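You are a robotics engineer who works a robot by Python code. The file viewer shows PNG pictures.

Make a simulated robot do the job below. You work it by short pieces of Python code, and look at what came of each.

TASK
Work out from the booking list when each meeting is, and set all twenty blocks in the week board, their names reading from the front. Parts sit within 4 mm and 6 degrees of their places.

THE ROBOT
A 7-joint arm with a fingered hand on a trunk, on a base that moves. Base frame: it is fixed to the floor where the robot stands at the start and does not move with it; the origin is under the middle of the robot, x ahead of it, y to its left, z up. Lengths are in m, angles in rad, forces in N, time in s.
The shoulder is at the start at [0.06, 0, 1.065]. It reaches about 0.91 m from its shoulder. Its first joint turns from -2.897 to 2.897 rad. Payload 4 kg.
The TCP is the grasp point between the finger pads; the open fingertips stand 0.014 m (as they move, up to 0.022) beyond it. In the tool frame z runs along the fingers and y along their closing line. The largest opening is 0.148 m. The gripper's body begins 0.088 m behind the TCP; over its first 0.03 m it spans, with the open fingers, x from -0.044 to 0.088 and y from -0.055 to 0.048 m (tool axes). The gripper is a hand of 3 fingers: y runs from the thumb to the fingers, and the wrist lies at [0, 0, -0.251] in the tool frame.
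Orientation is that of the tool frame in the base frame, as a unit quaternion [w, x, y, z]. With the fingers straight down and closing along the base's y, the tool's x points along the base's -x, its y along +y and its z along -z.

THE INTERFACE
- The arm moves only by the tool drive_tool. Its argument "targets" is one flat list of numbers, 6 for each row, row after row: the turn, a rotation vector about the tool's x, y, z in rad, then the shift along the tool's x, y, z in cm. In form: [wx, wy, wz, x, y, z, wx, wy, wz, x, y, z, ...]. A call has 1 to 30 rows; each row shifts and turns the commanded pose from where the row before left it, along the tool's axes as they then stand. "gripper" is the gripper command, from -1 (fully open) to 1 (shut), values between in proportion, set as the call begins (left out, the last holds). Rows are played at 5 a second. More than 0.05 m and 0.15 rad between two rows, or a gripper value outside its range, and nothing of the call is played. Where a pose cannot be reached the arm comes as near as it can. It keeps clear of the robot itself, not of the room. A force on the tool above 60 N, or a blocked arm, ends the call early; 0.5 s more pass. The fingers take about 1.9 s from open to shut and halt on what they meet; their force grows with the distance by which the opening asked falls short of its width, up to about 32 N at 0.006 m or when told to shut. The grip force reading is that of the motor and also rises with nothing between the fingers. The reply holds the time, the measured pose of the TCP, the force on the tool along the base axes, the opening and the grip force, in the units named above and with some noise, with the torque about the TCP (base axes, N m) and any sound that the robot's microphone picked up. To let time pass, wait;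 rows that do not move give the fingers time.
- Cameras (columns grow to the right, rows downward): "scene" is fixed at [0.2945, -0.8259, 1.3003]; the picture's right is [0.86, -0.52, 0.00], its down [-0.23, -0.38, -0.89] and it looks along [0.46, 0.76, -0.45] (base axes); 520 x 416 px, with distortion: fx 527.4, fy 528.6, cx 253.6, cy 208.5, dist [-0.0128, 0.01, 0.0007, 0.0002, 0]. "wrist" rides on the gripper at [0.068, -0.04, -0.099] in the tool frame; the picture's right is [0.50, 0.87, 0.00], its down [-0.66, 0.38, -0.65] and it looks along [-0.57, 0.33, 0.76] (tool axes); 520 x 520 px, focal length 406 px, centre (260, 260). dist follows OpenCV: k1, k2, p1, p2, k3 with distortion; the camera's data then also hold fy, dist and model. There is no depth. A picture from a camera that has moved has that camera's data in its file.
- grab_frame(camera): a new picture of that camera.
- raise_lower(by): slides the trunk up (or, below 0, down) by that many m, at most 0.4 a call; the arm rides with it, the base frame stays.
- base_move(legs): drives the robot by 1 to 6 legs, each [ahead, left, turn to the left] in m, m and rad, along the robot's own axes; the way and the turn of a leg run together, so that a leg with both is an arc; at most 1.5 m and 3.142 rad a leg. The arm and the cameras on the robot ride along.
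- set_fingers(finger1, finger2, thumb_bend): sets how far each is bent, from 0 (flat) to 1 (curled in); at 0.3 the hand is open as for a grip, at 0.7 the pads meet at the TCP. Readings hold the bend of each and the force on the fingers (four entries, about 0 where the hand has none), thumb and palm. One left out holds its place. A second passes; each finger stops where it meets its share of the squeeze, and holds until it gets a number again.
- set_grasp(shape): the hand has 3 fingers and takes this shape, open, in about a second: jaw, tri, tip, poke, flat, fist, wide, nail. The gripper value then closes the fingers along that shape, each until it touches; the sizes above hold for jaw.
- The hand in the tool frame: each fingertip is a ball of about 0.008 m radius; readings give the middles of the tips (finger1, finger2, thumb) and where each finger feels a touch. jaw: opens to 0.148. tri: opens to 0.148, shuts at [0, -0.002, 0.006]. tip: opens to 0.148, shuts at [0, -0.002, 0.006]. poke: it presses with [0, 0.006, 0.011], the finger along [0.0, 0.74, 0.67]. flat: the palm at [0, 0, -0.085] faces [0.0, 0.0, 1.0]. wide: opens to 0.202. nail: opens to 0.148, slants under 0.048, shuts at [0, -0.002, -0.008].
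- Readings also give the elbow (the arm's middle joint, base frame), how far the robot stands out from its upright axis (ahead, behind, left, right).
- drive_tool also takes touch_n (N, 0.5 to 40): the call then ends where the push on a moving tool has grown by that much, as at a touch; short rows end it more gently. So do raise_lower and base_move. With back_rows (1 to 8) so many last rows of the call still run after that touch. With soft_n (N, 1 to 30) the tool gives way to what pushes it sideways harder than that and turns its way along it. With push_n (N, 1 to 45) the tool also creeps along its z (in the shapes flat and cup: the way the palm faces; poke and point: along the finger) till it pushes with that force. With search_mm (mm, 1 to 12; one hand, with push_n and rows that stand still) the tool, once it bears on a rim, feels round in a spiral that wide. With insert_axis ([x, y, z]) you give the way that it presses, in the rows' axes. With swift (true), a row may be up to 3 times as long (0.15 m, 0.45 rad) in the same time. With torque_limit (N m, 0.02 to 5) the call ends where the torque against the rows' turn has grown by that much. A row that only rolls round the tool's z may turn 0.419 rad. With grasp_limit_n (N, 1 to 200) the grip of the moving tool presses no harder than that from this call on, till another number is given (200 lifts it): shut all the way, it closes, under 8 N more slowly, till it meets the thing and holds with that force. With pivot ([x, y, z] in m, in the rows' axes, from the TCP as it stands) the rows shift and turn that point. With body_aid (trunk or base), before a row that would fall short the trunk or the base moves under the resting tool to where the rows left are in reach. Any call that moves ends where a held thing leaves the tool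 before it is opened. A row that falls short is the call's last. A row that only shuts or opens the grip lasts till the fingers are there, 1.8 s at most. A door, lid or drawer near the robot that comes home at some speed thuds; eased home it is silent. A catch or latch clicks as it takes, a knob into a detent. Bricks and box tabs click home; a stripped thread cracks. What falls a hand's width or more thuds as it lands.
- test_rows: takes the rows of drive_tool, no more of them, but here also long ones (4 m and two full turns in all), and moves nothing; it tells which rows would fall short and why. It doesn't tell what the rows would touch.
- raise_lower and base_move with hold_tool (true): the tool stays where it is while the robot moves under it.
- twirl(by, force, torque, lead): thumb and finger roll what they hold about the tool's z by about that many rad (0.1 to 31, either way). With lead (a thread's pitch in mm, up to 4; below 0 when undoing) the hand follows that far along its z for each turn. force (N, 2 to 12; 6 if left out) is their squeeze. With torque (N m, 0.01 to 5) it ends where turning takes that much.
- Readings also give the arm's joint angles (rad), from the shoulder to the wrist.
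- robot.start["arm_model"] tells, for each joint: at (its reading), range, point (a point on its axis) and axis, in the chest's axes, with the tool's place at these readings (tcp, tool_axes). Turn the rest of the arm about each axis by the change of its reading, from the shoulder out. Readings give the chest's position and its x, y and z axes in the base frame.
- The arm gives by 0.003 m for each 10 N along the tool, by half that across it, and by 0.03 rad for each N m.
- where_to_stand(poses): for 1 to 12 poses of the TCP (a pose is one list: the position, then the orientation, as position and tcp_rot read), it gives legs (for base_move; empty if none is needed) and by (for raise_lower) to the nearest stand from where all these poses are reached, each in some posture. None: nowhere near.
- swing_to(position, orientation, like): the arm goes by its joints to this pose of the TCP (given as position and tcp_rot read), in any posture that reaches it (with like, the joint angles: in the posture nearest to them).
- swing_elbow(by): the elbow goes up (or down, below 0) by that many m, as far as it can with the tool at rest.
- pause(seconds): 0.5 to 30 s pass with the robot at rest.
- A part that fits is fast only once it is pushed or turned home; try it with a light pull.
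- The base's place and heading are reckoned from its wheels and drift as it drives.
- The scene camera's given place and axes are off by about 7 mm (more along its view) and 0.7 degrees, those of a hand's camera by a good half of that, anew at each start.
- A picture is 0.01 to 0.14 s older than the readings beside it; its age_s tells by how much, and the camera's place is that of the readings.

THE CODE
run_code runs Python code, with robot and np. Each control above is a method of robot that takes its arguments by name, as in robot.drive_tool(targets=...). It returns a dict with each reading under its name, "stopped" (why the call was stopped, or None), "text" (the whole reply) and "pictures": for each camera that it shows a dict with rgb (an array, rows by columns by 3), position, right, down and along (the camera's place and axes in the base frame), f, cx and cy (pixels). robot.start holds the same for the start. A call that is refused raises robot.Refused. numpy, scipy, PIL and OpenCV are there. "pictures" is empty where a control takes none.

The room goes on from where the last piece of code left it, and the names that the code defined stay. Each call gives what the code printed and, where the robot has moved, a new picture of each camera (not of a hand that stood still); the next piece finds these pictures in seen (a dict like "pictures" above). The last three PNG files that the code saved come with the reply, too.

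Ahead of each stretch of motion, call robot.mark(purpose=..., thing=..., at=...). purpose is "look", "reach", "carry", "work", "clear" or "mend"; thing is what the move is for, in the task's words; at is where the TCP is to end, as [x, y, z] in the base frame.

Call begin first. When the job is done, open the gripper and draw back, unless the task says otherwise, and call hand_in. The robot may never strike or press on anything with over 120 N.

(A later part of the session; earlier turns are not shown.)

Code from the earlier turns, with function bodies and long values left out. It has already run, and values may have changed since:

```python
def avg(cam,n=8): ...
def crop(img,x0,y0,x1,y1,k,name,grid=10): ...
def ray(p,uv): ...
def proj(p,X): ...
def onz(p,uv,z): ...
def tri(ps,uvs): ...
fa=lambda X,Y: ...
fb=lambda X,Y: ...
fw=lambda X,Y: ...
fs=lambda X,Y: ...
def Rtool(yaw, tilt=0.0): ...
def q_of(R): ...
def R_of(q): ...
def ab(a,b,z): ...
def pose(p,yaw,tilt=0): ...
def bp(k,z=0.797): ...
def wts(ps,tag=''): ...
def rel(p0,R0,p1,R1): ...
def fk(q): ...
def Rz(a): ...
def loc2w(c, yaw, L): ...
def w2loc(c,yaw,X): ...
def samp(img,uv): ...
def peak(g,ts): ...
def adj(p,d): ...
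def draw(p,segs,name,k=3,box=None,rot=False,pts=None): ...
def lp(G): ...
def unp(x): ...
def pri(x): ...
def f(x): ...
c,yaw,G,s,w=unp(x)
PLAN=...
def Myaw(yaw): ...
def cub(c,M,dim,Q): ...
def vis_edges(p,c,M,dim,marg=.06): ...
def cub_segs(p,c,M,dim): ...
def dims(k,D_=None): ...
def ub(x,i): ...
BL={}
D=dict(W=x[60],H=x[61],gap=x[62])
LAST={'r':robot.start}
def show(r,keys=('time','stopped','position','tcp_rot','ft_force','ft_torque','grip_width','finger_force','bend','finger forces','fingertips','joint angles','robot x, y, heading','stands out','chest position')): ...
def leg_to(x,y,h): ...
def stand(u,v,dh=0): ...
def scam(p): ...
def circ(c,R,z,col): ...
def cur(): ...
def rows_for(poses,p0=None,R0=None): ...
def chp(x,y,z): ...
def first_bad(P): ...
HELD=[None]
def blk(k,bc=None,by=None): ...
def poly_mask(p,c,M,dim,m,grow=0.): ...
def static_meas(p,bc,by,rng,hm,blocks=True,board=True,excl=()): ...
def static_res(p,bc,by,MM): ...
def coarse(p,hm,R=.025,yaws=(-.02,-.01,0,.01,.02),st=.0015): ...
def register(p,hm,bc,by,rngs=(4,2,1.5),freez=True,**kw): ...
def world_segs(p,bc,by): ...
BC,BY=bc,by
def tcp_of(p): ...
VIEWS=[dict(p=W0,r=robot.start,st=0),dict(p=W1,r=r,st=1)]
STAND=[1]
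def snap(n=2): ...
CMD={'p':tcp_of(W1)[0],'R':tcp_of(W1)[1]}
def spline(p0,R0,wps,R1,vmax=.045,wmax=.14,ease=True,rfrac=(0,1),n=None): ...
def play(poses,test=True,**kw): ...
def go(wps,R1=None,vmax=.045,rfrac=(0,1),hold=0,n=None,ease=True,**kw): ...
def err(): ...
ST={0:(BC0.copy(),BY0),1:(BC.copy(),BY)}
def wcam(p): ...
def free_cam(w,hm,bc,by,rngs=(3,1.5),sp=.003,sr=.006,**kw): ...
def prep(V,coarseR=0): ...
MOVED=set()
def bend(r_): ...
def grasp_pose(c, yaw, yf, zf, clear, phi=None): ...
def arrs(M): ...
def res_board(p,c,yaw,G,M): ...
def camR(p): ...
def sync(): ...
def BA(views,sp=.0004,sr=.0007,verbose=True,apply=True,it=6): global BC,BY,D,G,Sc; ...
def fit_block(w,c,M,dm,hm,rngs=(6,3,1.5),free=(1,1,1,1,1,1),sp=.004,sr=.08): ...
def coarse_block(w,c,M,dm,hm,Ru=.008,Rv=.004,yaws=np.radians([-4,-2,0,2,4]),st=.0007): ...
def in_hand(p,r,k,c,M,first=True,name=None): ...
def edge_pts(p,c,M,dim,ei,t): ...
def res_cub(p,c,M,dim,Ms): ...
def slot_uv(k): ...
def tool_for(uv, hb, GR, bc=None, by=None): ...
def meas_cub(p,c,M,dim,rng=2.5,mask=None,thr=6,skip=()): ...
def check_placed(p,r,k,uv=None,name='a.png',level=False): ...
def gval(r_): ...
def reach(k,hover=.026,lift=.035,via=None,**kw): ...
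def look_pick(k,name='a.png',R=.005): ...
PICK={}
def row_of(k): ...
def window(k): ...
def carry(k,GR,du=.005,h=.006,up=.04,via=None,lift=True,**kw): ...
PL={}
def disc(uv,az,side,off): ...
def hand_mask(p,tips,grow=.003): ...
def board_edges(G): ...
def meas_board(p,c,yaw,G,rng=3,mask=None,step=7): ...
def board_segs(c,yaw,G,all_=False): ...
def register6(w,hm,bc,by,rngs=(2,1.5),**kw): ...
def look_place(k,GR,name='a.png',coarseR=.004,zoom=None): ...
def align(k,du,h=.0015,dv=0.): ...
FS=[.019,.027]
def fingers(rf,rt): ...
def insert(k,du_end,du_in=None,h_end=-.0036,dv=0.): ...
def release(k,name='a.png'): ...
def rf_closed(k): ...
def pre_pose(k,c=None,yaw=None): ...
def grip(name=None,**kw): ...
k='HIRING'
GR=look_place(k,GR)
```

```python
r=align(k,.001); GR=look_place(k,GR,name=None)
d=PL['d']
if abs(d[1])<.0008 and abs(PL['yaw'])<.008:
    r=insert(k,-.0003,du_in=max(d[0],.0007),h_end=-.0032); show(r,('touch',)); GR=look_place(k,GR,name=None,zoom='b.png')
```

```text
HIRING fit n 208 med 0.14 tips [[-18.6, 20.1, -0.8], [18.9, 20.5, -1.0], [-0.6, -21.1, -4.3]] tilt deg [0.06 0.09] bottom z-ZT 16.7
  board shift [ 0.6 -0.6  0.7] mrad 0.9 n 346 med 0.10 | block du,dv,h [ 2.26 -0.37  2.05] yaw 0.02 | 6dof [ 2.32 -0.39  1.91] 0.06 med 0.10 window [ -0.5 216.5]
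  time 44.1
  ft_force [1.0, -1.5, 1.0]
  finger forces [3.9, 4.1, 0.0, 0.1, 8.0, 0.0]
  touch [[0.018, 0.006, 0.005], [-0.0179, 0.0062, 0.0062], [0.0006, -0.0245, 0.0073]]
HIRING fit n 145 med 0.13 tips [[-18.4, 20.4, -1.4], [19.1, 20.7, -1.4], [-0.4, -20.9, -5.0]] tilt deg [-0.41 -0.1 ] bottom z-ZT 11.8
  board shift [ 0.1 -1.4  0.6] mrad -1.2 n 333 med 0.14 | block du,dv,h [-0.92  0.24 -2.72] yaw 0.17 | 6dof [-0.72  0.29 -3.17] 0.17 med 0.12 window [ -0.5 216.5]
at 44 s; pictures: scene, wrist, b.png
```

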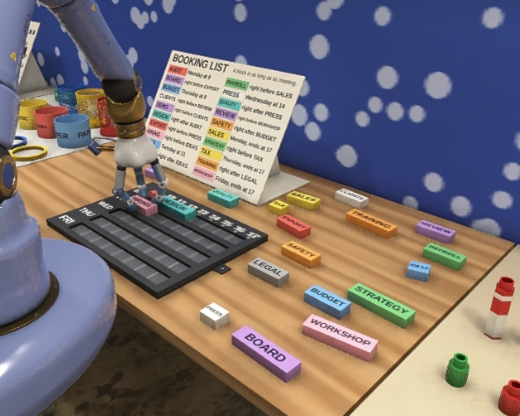

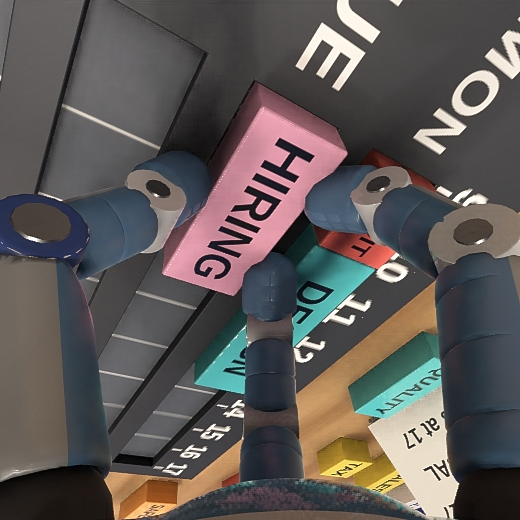

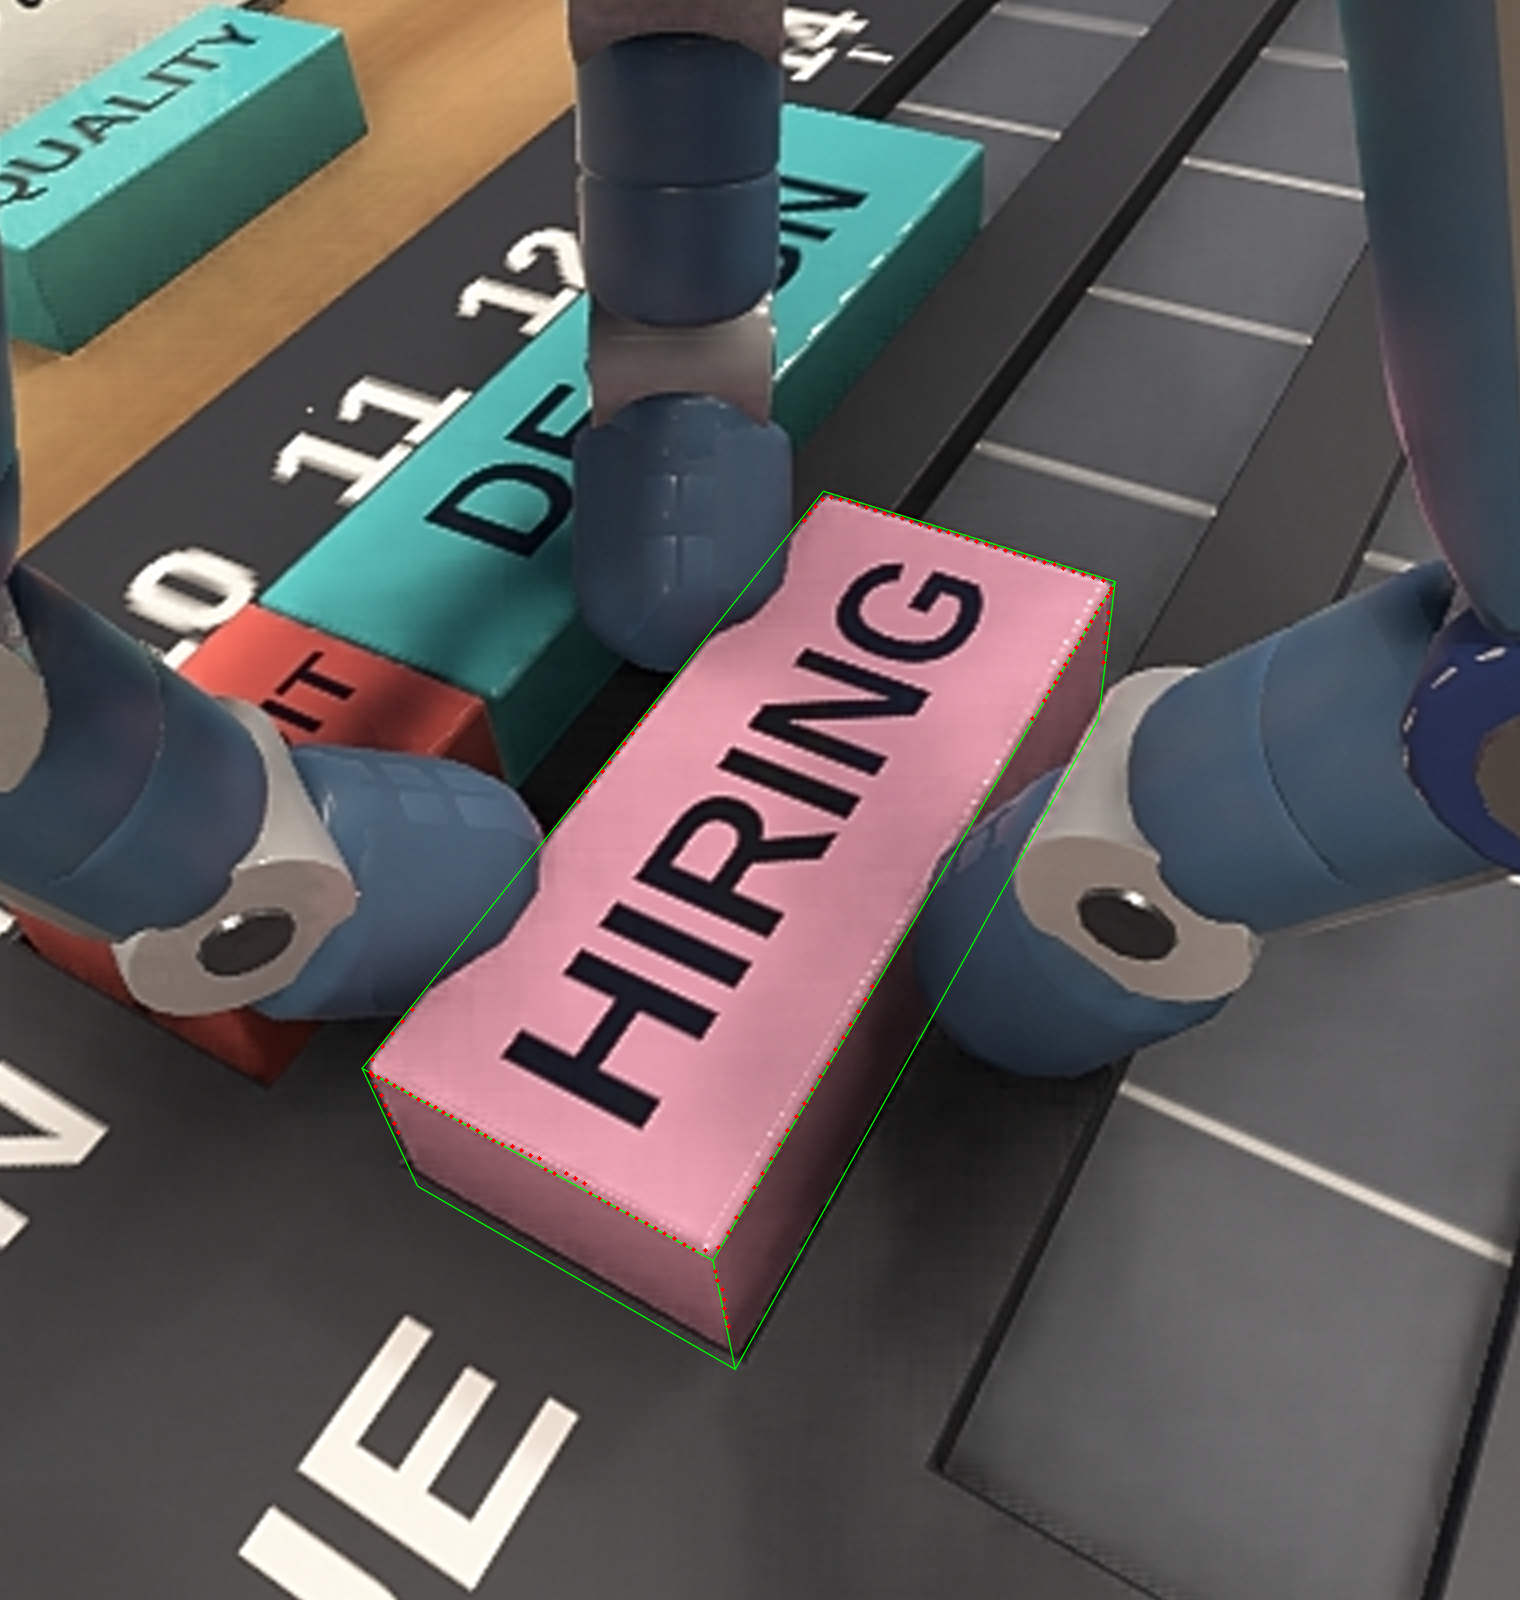

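```python
release(k); print(LAST['r']['fingertips'],FS)
```

```text
time 45.3
  ft_force [0.3, -0.3, -0.1]
  finger forces [0.1, 0.1, 0.0, 0.1, 0.1, 0.0]
HIRING placed: du,dv,dz mm [-0.83 -0.7   0.5 ] yaw 0.08 tilt [-0.03  0.25] n 186 med 0.08
HIRING placed: du,dv,dz mm [-0.49 -0.45  0.  ] yaw 0.03 tilt [0. 0.] n 188 med 0.26
[[0.0216, 0.0143, 0.0041], [-0.0221, 0.0133, 0.0056], [0.0008, -0.0438, 0.0058]] [0.026000000000000002, 0.042]
at 45 s; pictures: scene, wrist, a.png
```

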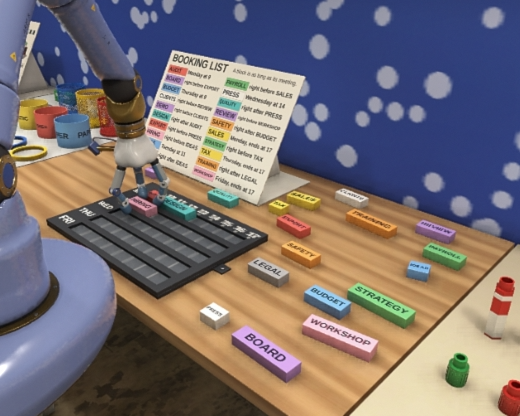

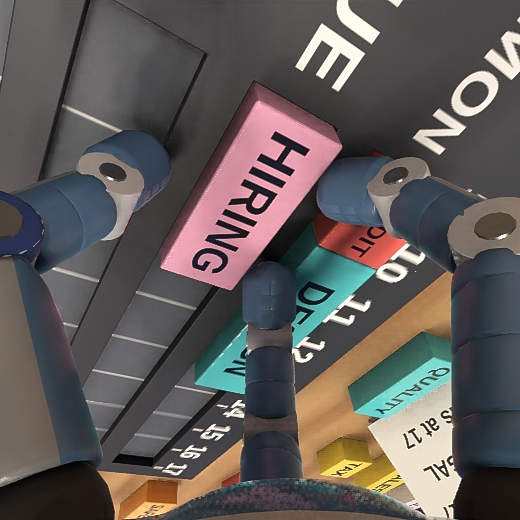

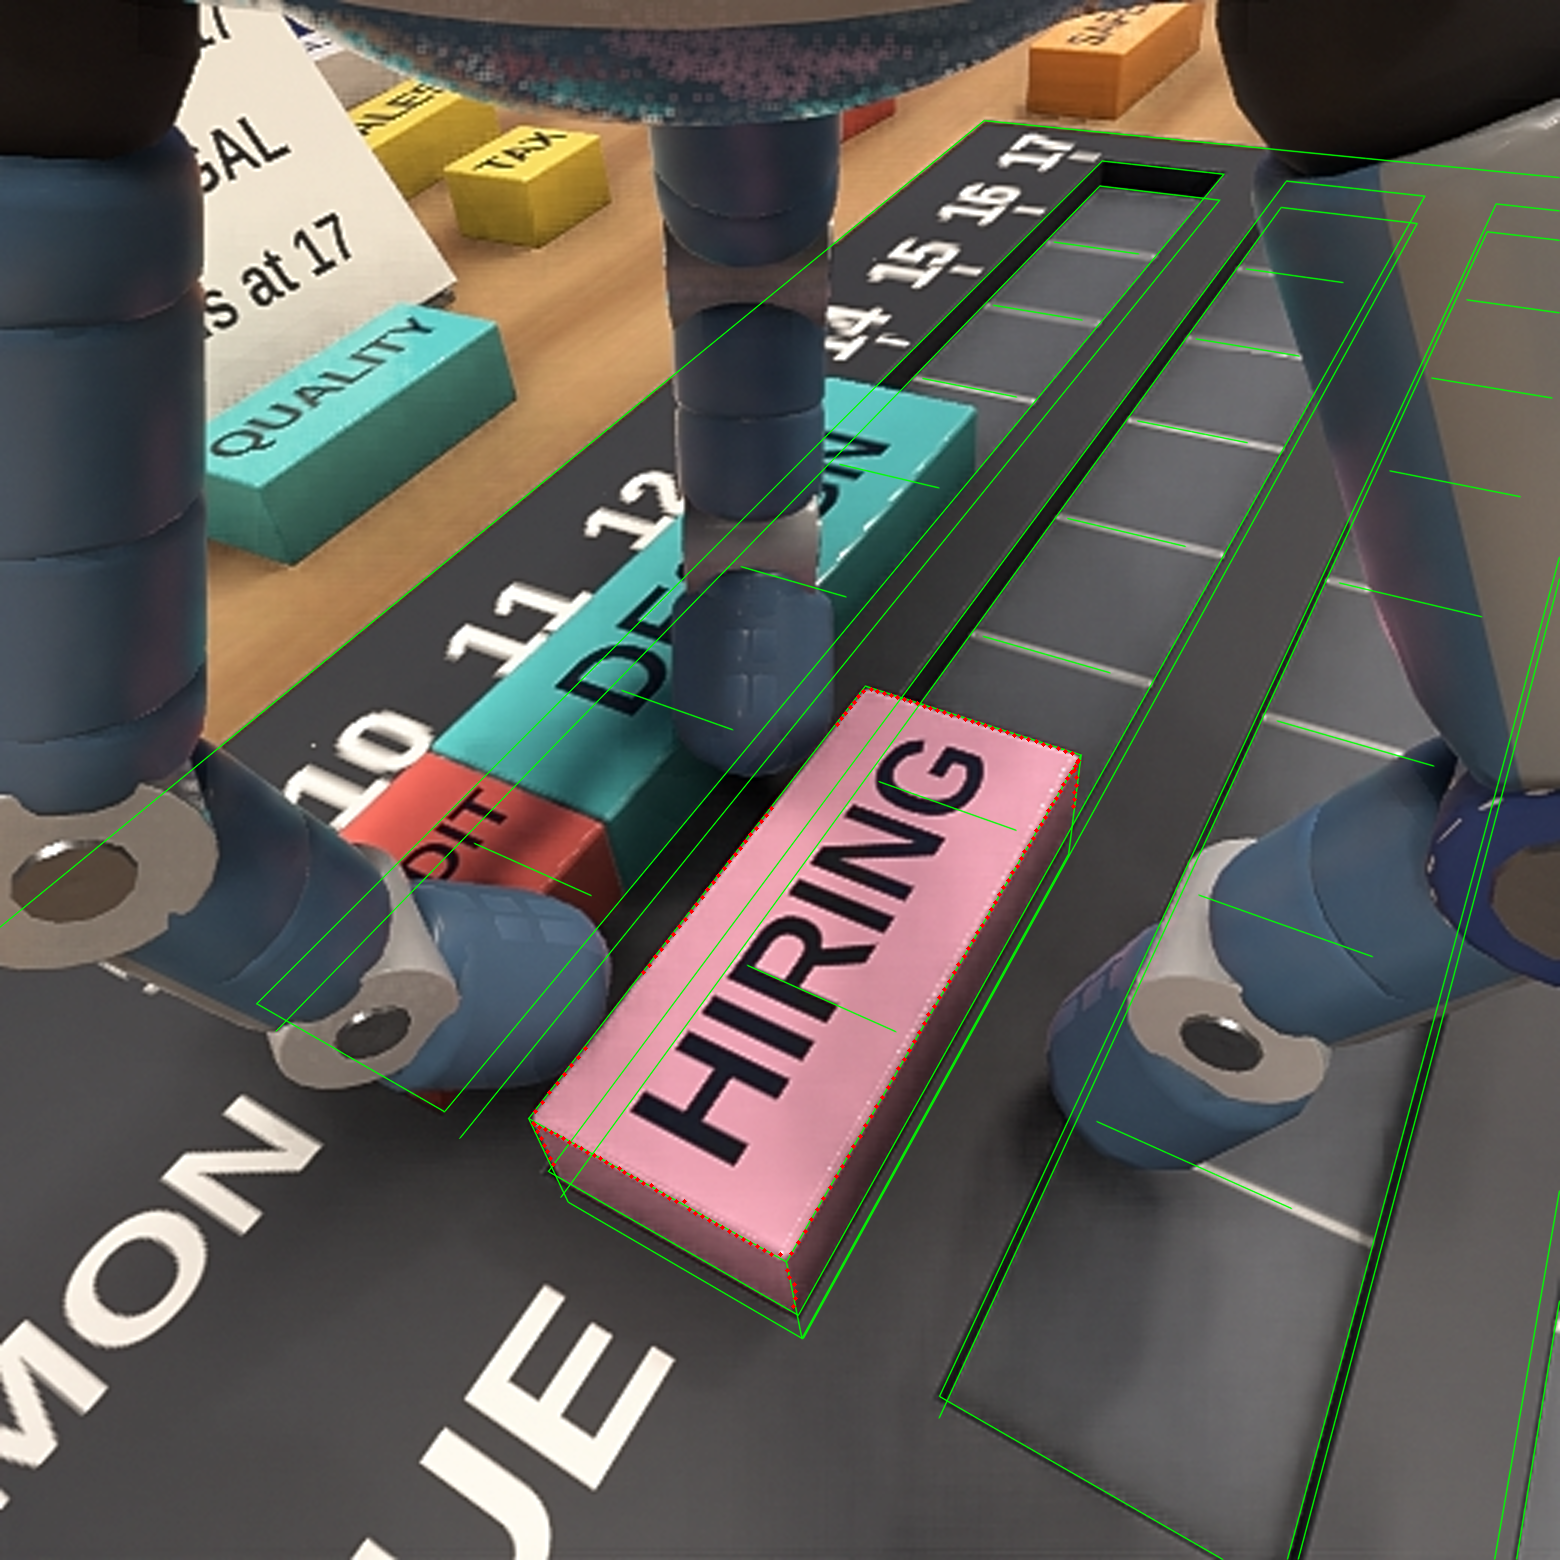

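```python
def shoulder_loc():
    x,y,h=LAST['r']['robot x, y, heading']; return w2loc(BC,BY,[x+.06*np.cos(h),y+.06*np.sin(h),0])[0][:2],h-BY
print(shoulder_loc(),{k:BL[k].round(3) for k in('PAYROLL','SALES','TRAINING','IDEAS','CLIENTS','REVIEW','DEMO')})
r=robot.raise_lower(by=.06); LAST['r']=r; show(r,('time','stopped','position','chest position','trunk travel left (down, up)'))
k='PAYROLL'; robot.mark(purpose='reach',thing=k+' block',at=pre_pose(k)[0].tolist())
leg=stand(.175,-.275); print(leg)
r=robot.base_move(legs=[leg]); LAST['r']=r; print(r['text'])
def new_stand(R=.012,name='a.png'):
    global BC,BY
    STAND[0]+=1; p=snap(); w=wcam(p); hm=hand_mask(w,LAST['r']['fingertips'],.001)
    if HELD[0]:
        pt,Rt=tcp_of(p); poly_mask(w,pt+Rt@GR[0],Rt@GR[1],dims(HELD[0]),hm,grow=8)
    bc,by=coarse(w,hm,R=R,yaws=(-.015,0,.015)); bc,by,MM,e=register(w,hm,bc,by)
    print('stand shift mm',(1e3*(bc-BC)).round(1),'mrad %.1f'%(1e3*(by-BY)),len(e),'%.2f'%np.median(abs(e)))
    BC,BY=np.array([bc[0],bc[1],BC[2]]),by; ST[STAND[0]]=(BC.copy(),BY); print('shoulder',shoulder_loc())
    if name: draw(w,world_segs(w,bc,by),name,2,rot=True)
new_stand()
```

```text
(array([ 0.1501, -0.3581]), np.float64(-0.0012194612141505634)) {'PAYROLL': array([ 0.446,  0.32 , -0.007]), 'SALES': array([0.11 , 0.326, 0.109]), 'TRAINING': array([ 0.278,  0.338, -0.076]), 'IDEAS': array([0.436, 0.242, 0.306]), 'CLIENTS': array([ 0.181,  0.413, -0.073]), 'REVIEW': array([0.391, 0.398, 0.009]), 'DEMO': array([-0.262,  0.194,  0.021])}
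  time 46.6
  stopped None
  position [0.6195, 0.1797, 0.8734]
  chest position [0.2331, -0.1956, 1.1239]
  trunk travel left (down, up) [-0.56, 0.03]
[0.08299433244277638, -0.024936869078823004, 0.0012194612141505634]
time: 48.1
position: [0.7057, 0.1766, 0.8741]
tcp_rot: [0.035, 0.598, 0.799, 0.039]
ft_force: [0.1, -0.4, 0.0]
ft_torque: [0.0, 0.0, 0.02]
grip_width: 0.046
finger_force: 0.0
shape: fingers
bend: [0.6, 0.6, 0.51]
finger forces: [0.0, 0.0, 0.0, 0.0, 0.0, 0.0]
fingertips: [[0.0233, 0.0127, 0.0061], [-0.0228, 0.0145, 0.0063], [-0.0004, -0.0434, 0.0058]]
joint angles: [-0.782, 0.705, -0.248, 1.812, 0.176, 0.565, 0.442]
elbow: [0.5054, 0.0276, 1.3587]
trunk travel left (down, up): [-0.56, 0.03]
robot x, y, heading: [0.3213, -0.1933, 0.274]
stands out: [0.512, 0.334, 0.352, 0.307]
chest position: [0.3203, -0.1981, 1.1236]
chest axes: [[0.9627, 0.2704, -0.0003], [-0.2704, 0.9627, -0.0001], [0.0002, 0.0002, 1.0]]
stand shift mm [-0.1 -1.8 -0.7] mrad -0.7 558 0.22
shoulder (array([ 0.1688, -0.2721]), np.float64(0.002432691833201883))
at 48 s; pictures: scene, wrist, a.png
```

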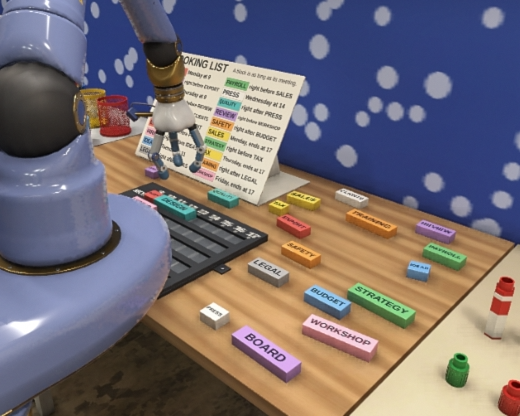

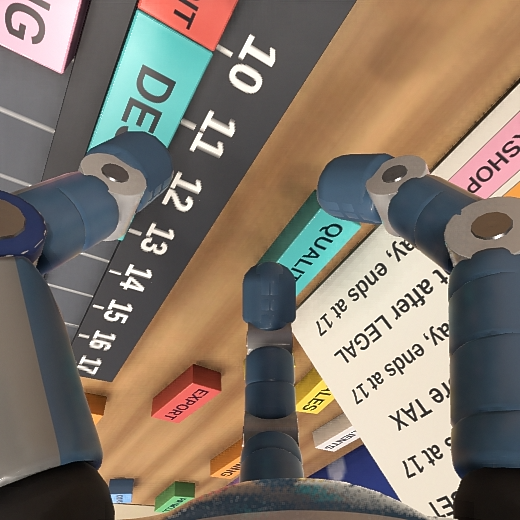

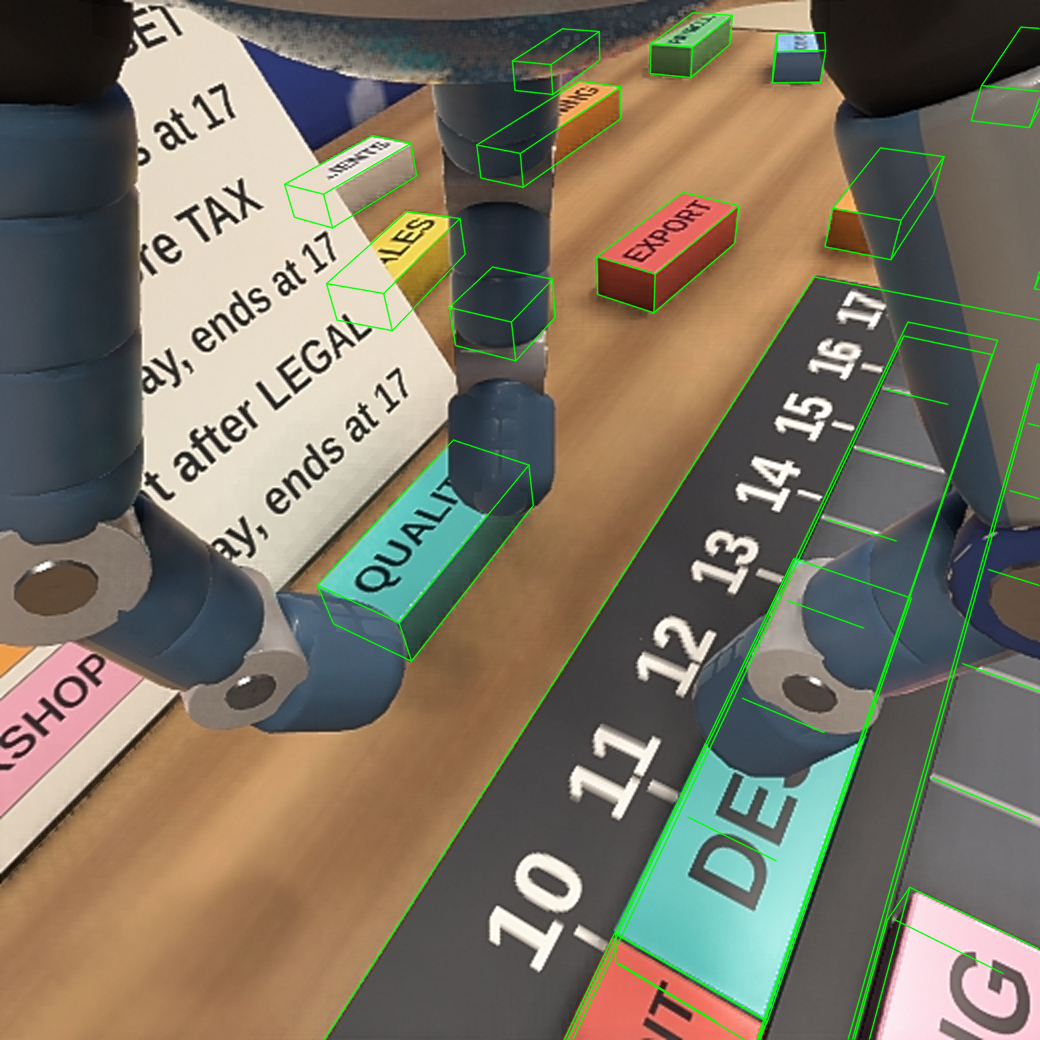

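```python
r=reach(k,lift=0); show(r,('time','joint angles','chest position')); look_pick(k); print(err()); GR=grip()
```

```text
time 52.0
  joint angles [0.414, 1.265, -0.089, 0.771, 0.164, 1.0, -0.506]
  chest position [0.3199, -0.1983, 1.1236]
PAYROLL seen: shift mm [-0.5  1.3 -0. ] vs reg [ 0.3 -0.1 -0.5] dyaw -0.17 n 449 256 med 0.19 0.19
('meas-cmd mm', array([-0.4867, -0.3488,  0.6862]), 'mrad', array([ 1.2897,  0.8273, -3.267 ]), 'read-cam mm', array([-0.1116,  0.4289, -0.4082]))
  time 54.5
  ft_force [-0.6, 0.6, -0.2]
  grip_width 0.0309
  finger forces [3.6, 3.3, 0.0, 0.1, 7.1, 0.1]
PAYROLL fit n 207 med 0.12 tips [[-18.6, 21.0, -0.3], [18.2, 20.8, -0.1], [-0.5, -21.1, -5.5]] tilt deg [ 0.2  -0.01] bottom z-ZT 0.6
at 54 s; pictures: scene, wrist, a.png
```

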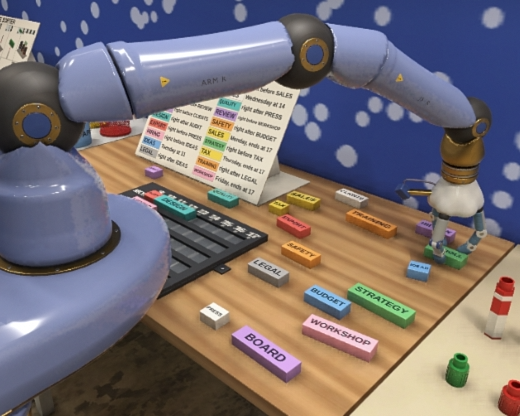

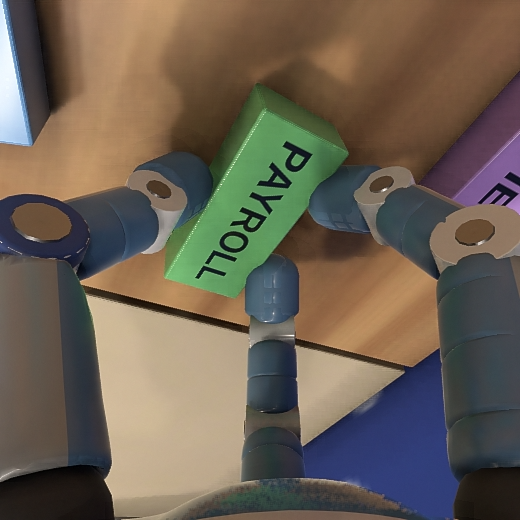

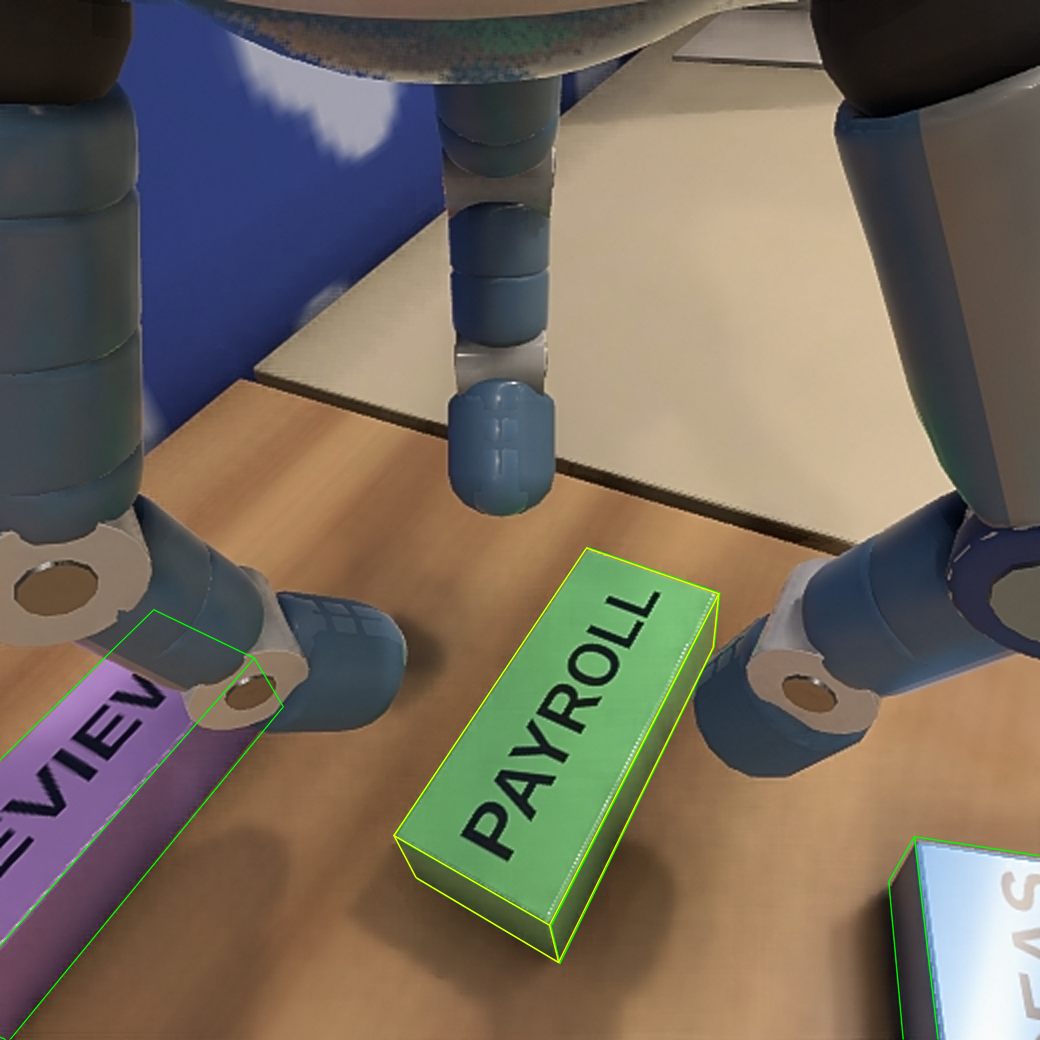

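```python
def targets(k):
    lo,hi=window(k); i=row_of(k).index(k)
    if hi-lo<.008: return (lo+hi)/2,min(max(0,lo+.0003),hi-.0003),True
    return lo+.0014,max(min(lo,0.),-(G['sl']-4*G['hp'])-D['gap']*(i+.5)+.0002),False
def settle(k,name='a.png'):
    global GR
    du_in,du_end,last=targets(k); lo,hi=window(k)
    for it in range(3):
        d=(PL['d']+PL['d6'])/2; L=dims(k)[0]
        ok=abs(d[1])<.0008 and abs(PL['yaw'])*L/2<.00035 and abs(PL['tilt'][0])*L/2<.0009 and d[2]<.0035 and abs(d[0]-du_in)<(.0009 if last else .002)
        if ok: break
        align(k,du_in); GR=look_place(k,GR,name=None)
    else:
        print('not aligned'); return False
    d=(PL['d']+PL['d6'])/2
    r=insert(k,du_end,du_in=du_in if last else max(d[0],du_in-.0003),h_end=-.0033); GR=look_place(k,GR,name=None)
    if PL['d'][2]<-.0018 and abs(PL['tilt'][0])*dims(k)[0]/2<.0012 and abs(PL['tilt'][1])<.04:
        release(k,name); return True
    print('NOT IN'); return False
def place(k,du=.006,**kw):
    global GR
    carry(k,GR,du=du,**kw); GR=look_place(k,GR,name=None,coarseR=.005); return settle(k)
print(targets(k)); place(k)
```

```text
(np.float64(0.00018000523167324852), np.float64(-0.0012199947683267515), False)
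  time 58.1
  ft_force [-0.1, 0.6, 0.3]
  finger forces [4.5, 4.4, 0.0, 0.1, 8.6, 0.0]
PAYROLL fit n 193 med 0.20 tips [[-17.3, 21.1, -1.7], [18.4, 20.3, -2.3], [0.1, -21.2, -7.9]] tilt deg [-0.48 -1.3 ] bottom z-ZT 20.6
  board shift [-0.7  1.1  1.2] mrad -0.6 n 193 med 0.11 | block du,dv,h [ 7.   -2.51  5.52] yaw 0.45 | 6dof [ 7.02 -2.59  5.46] 0.52 med 0.15 window [-1.2 72.5]
PAYROLL fit n 166 med 0.14 tips [[-18.1, 20.1, -0.8], [17.6, 19.6, -1.7], [-0.3, -22.4, -4.8]] tilt deg [0.7  3.01] bottom z-ZT 14.3
  board shift [-0.   1.1  0.2] mrad -1.1 n 213 med 0.13 | block du,dv,h [1.24 1.73 0.27] yaw -0.77 | 6dof [1.17 1.67 0.25] -0.73 med 0.18 window [-1.2 72.5]
PAYROLL fit n 148 med 0.16 tips [[-15.4, 22.3, -2.7], [19.1, 20.6, -2.7], [0.7, -20.8, -8.9]] tilt deg [-1.43 -3.14] bottom z-ZT 19.4
  board shift [0.  0.  0.9] mrad 1.9 n 218 med 0.13 | block du,dv,h [-1.71 -2.04  4.57] yaw 1.06 | 6dof [-1.64 -2.07  4.42] 1.13 med 0.18 window [-1.2 72.5]
PAYROLL fit n 135 med 0.24 tips [[-16.0, 22.5, -5.0], [20.1, 21.3, -3.2], [1.2, -19.8, -10.0]] tilt deg [-1.26 -0.42] bottom z-ZT 18.0
  board shift [1.3 0.5 1.2] mrad 1.4 n 194 med 0.13 | block du,dv,h [-1.08 -1.68  2.93] yaw 1.04 | 6dof [-1.12 -1.79  2.99] 1.11 med 0.17 window [-1.2 72.5]
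not aligned
at 61 s; pictures: scene, wrist
```

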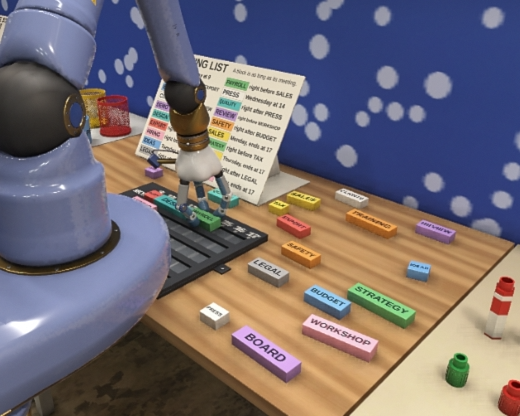

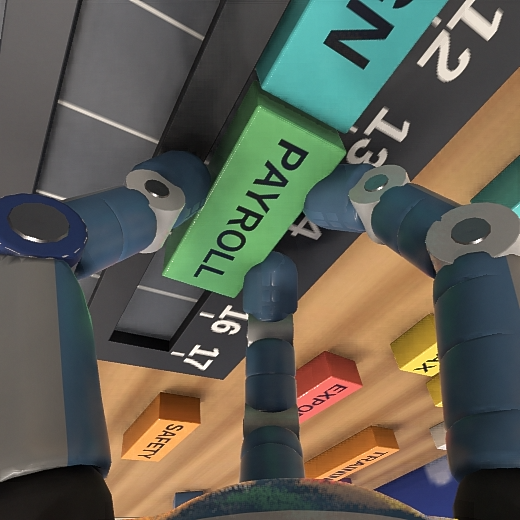

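```python
Vg=VIEWS[-5]; GRg=in_hand(Vg['p'],Vg['r'],k,PICK['c'],PICK['M'])
for i,nm in((-4,'a.png'),(-1,'b.png')):
    V=VIEWS[i]; pt,Rt=tcp_of(V['p']); print(V['r']['fingertips'],V['r']['ft_force'],V['r']['finger forces']); in_hand(V['p'],V['r'],k,pt+Rt@GRg[0],Rt@GRg[1],name=nm)
crop(np.clip(VIEWS[-1]['p']['rgb'].astype(int)//2+VIEWS[-4]['p']['rgb']//2,0,255).astype(np.uint8),60,40,420,380,4,'c.png')
```

```text
PAYROLL fit n 207 med 0.12 tips [[-18.6, 21.0, -0.3], [18.2, 20.8, -0.1], [-0.5, -21.1, -5.5]] tilt deg [ 0.2  -0.01] bottom z-ZT 0.6
[[0.0176, 0.0115, 0.0055], [-0.0181, 0.0106, 0.0061], [0.0002, -0.0313, 0.0056]] [-0.1, 0.6, 0.3] [4.5, 4.4, 0.0, 0.1, 8.6, 0.0]
PAYROLL fit n 193 med 0.20 tips [[-17.3, 21.1, -1.7], [18.4, 20.3, -2.3], [0.1, -21.2, -7.9]] tilt deg [-0.48 -1.3 ] bottom z-ZT 20.6
[[0.0181, 0.011, 0.0065], [-0.0181, 0.0106, 0.0061], [0.0002, -0.0313, 0.0056]] [-2.5, -0.4, 1.1] [3.9, 4.1, 0.0, 0.1, 10.1, 0.0]
PAYROLL fit n 171 med 0.13 tips [[-18.0, 20.6, -2.6], [18.2, 20.0, -2.0], [-0.3, -21.7, -5.0]] tilt deg [0.57 3.94] bottom z-ZT 14.6
at 61 s; pictures: a.png, b.png, c.png
```

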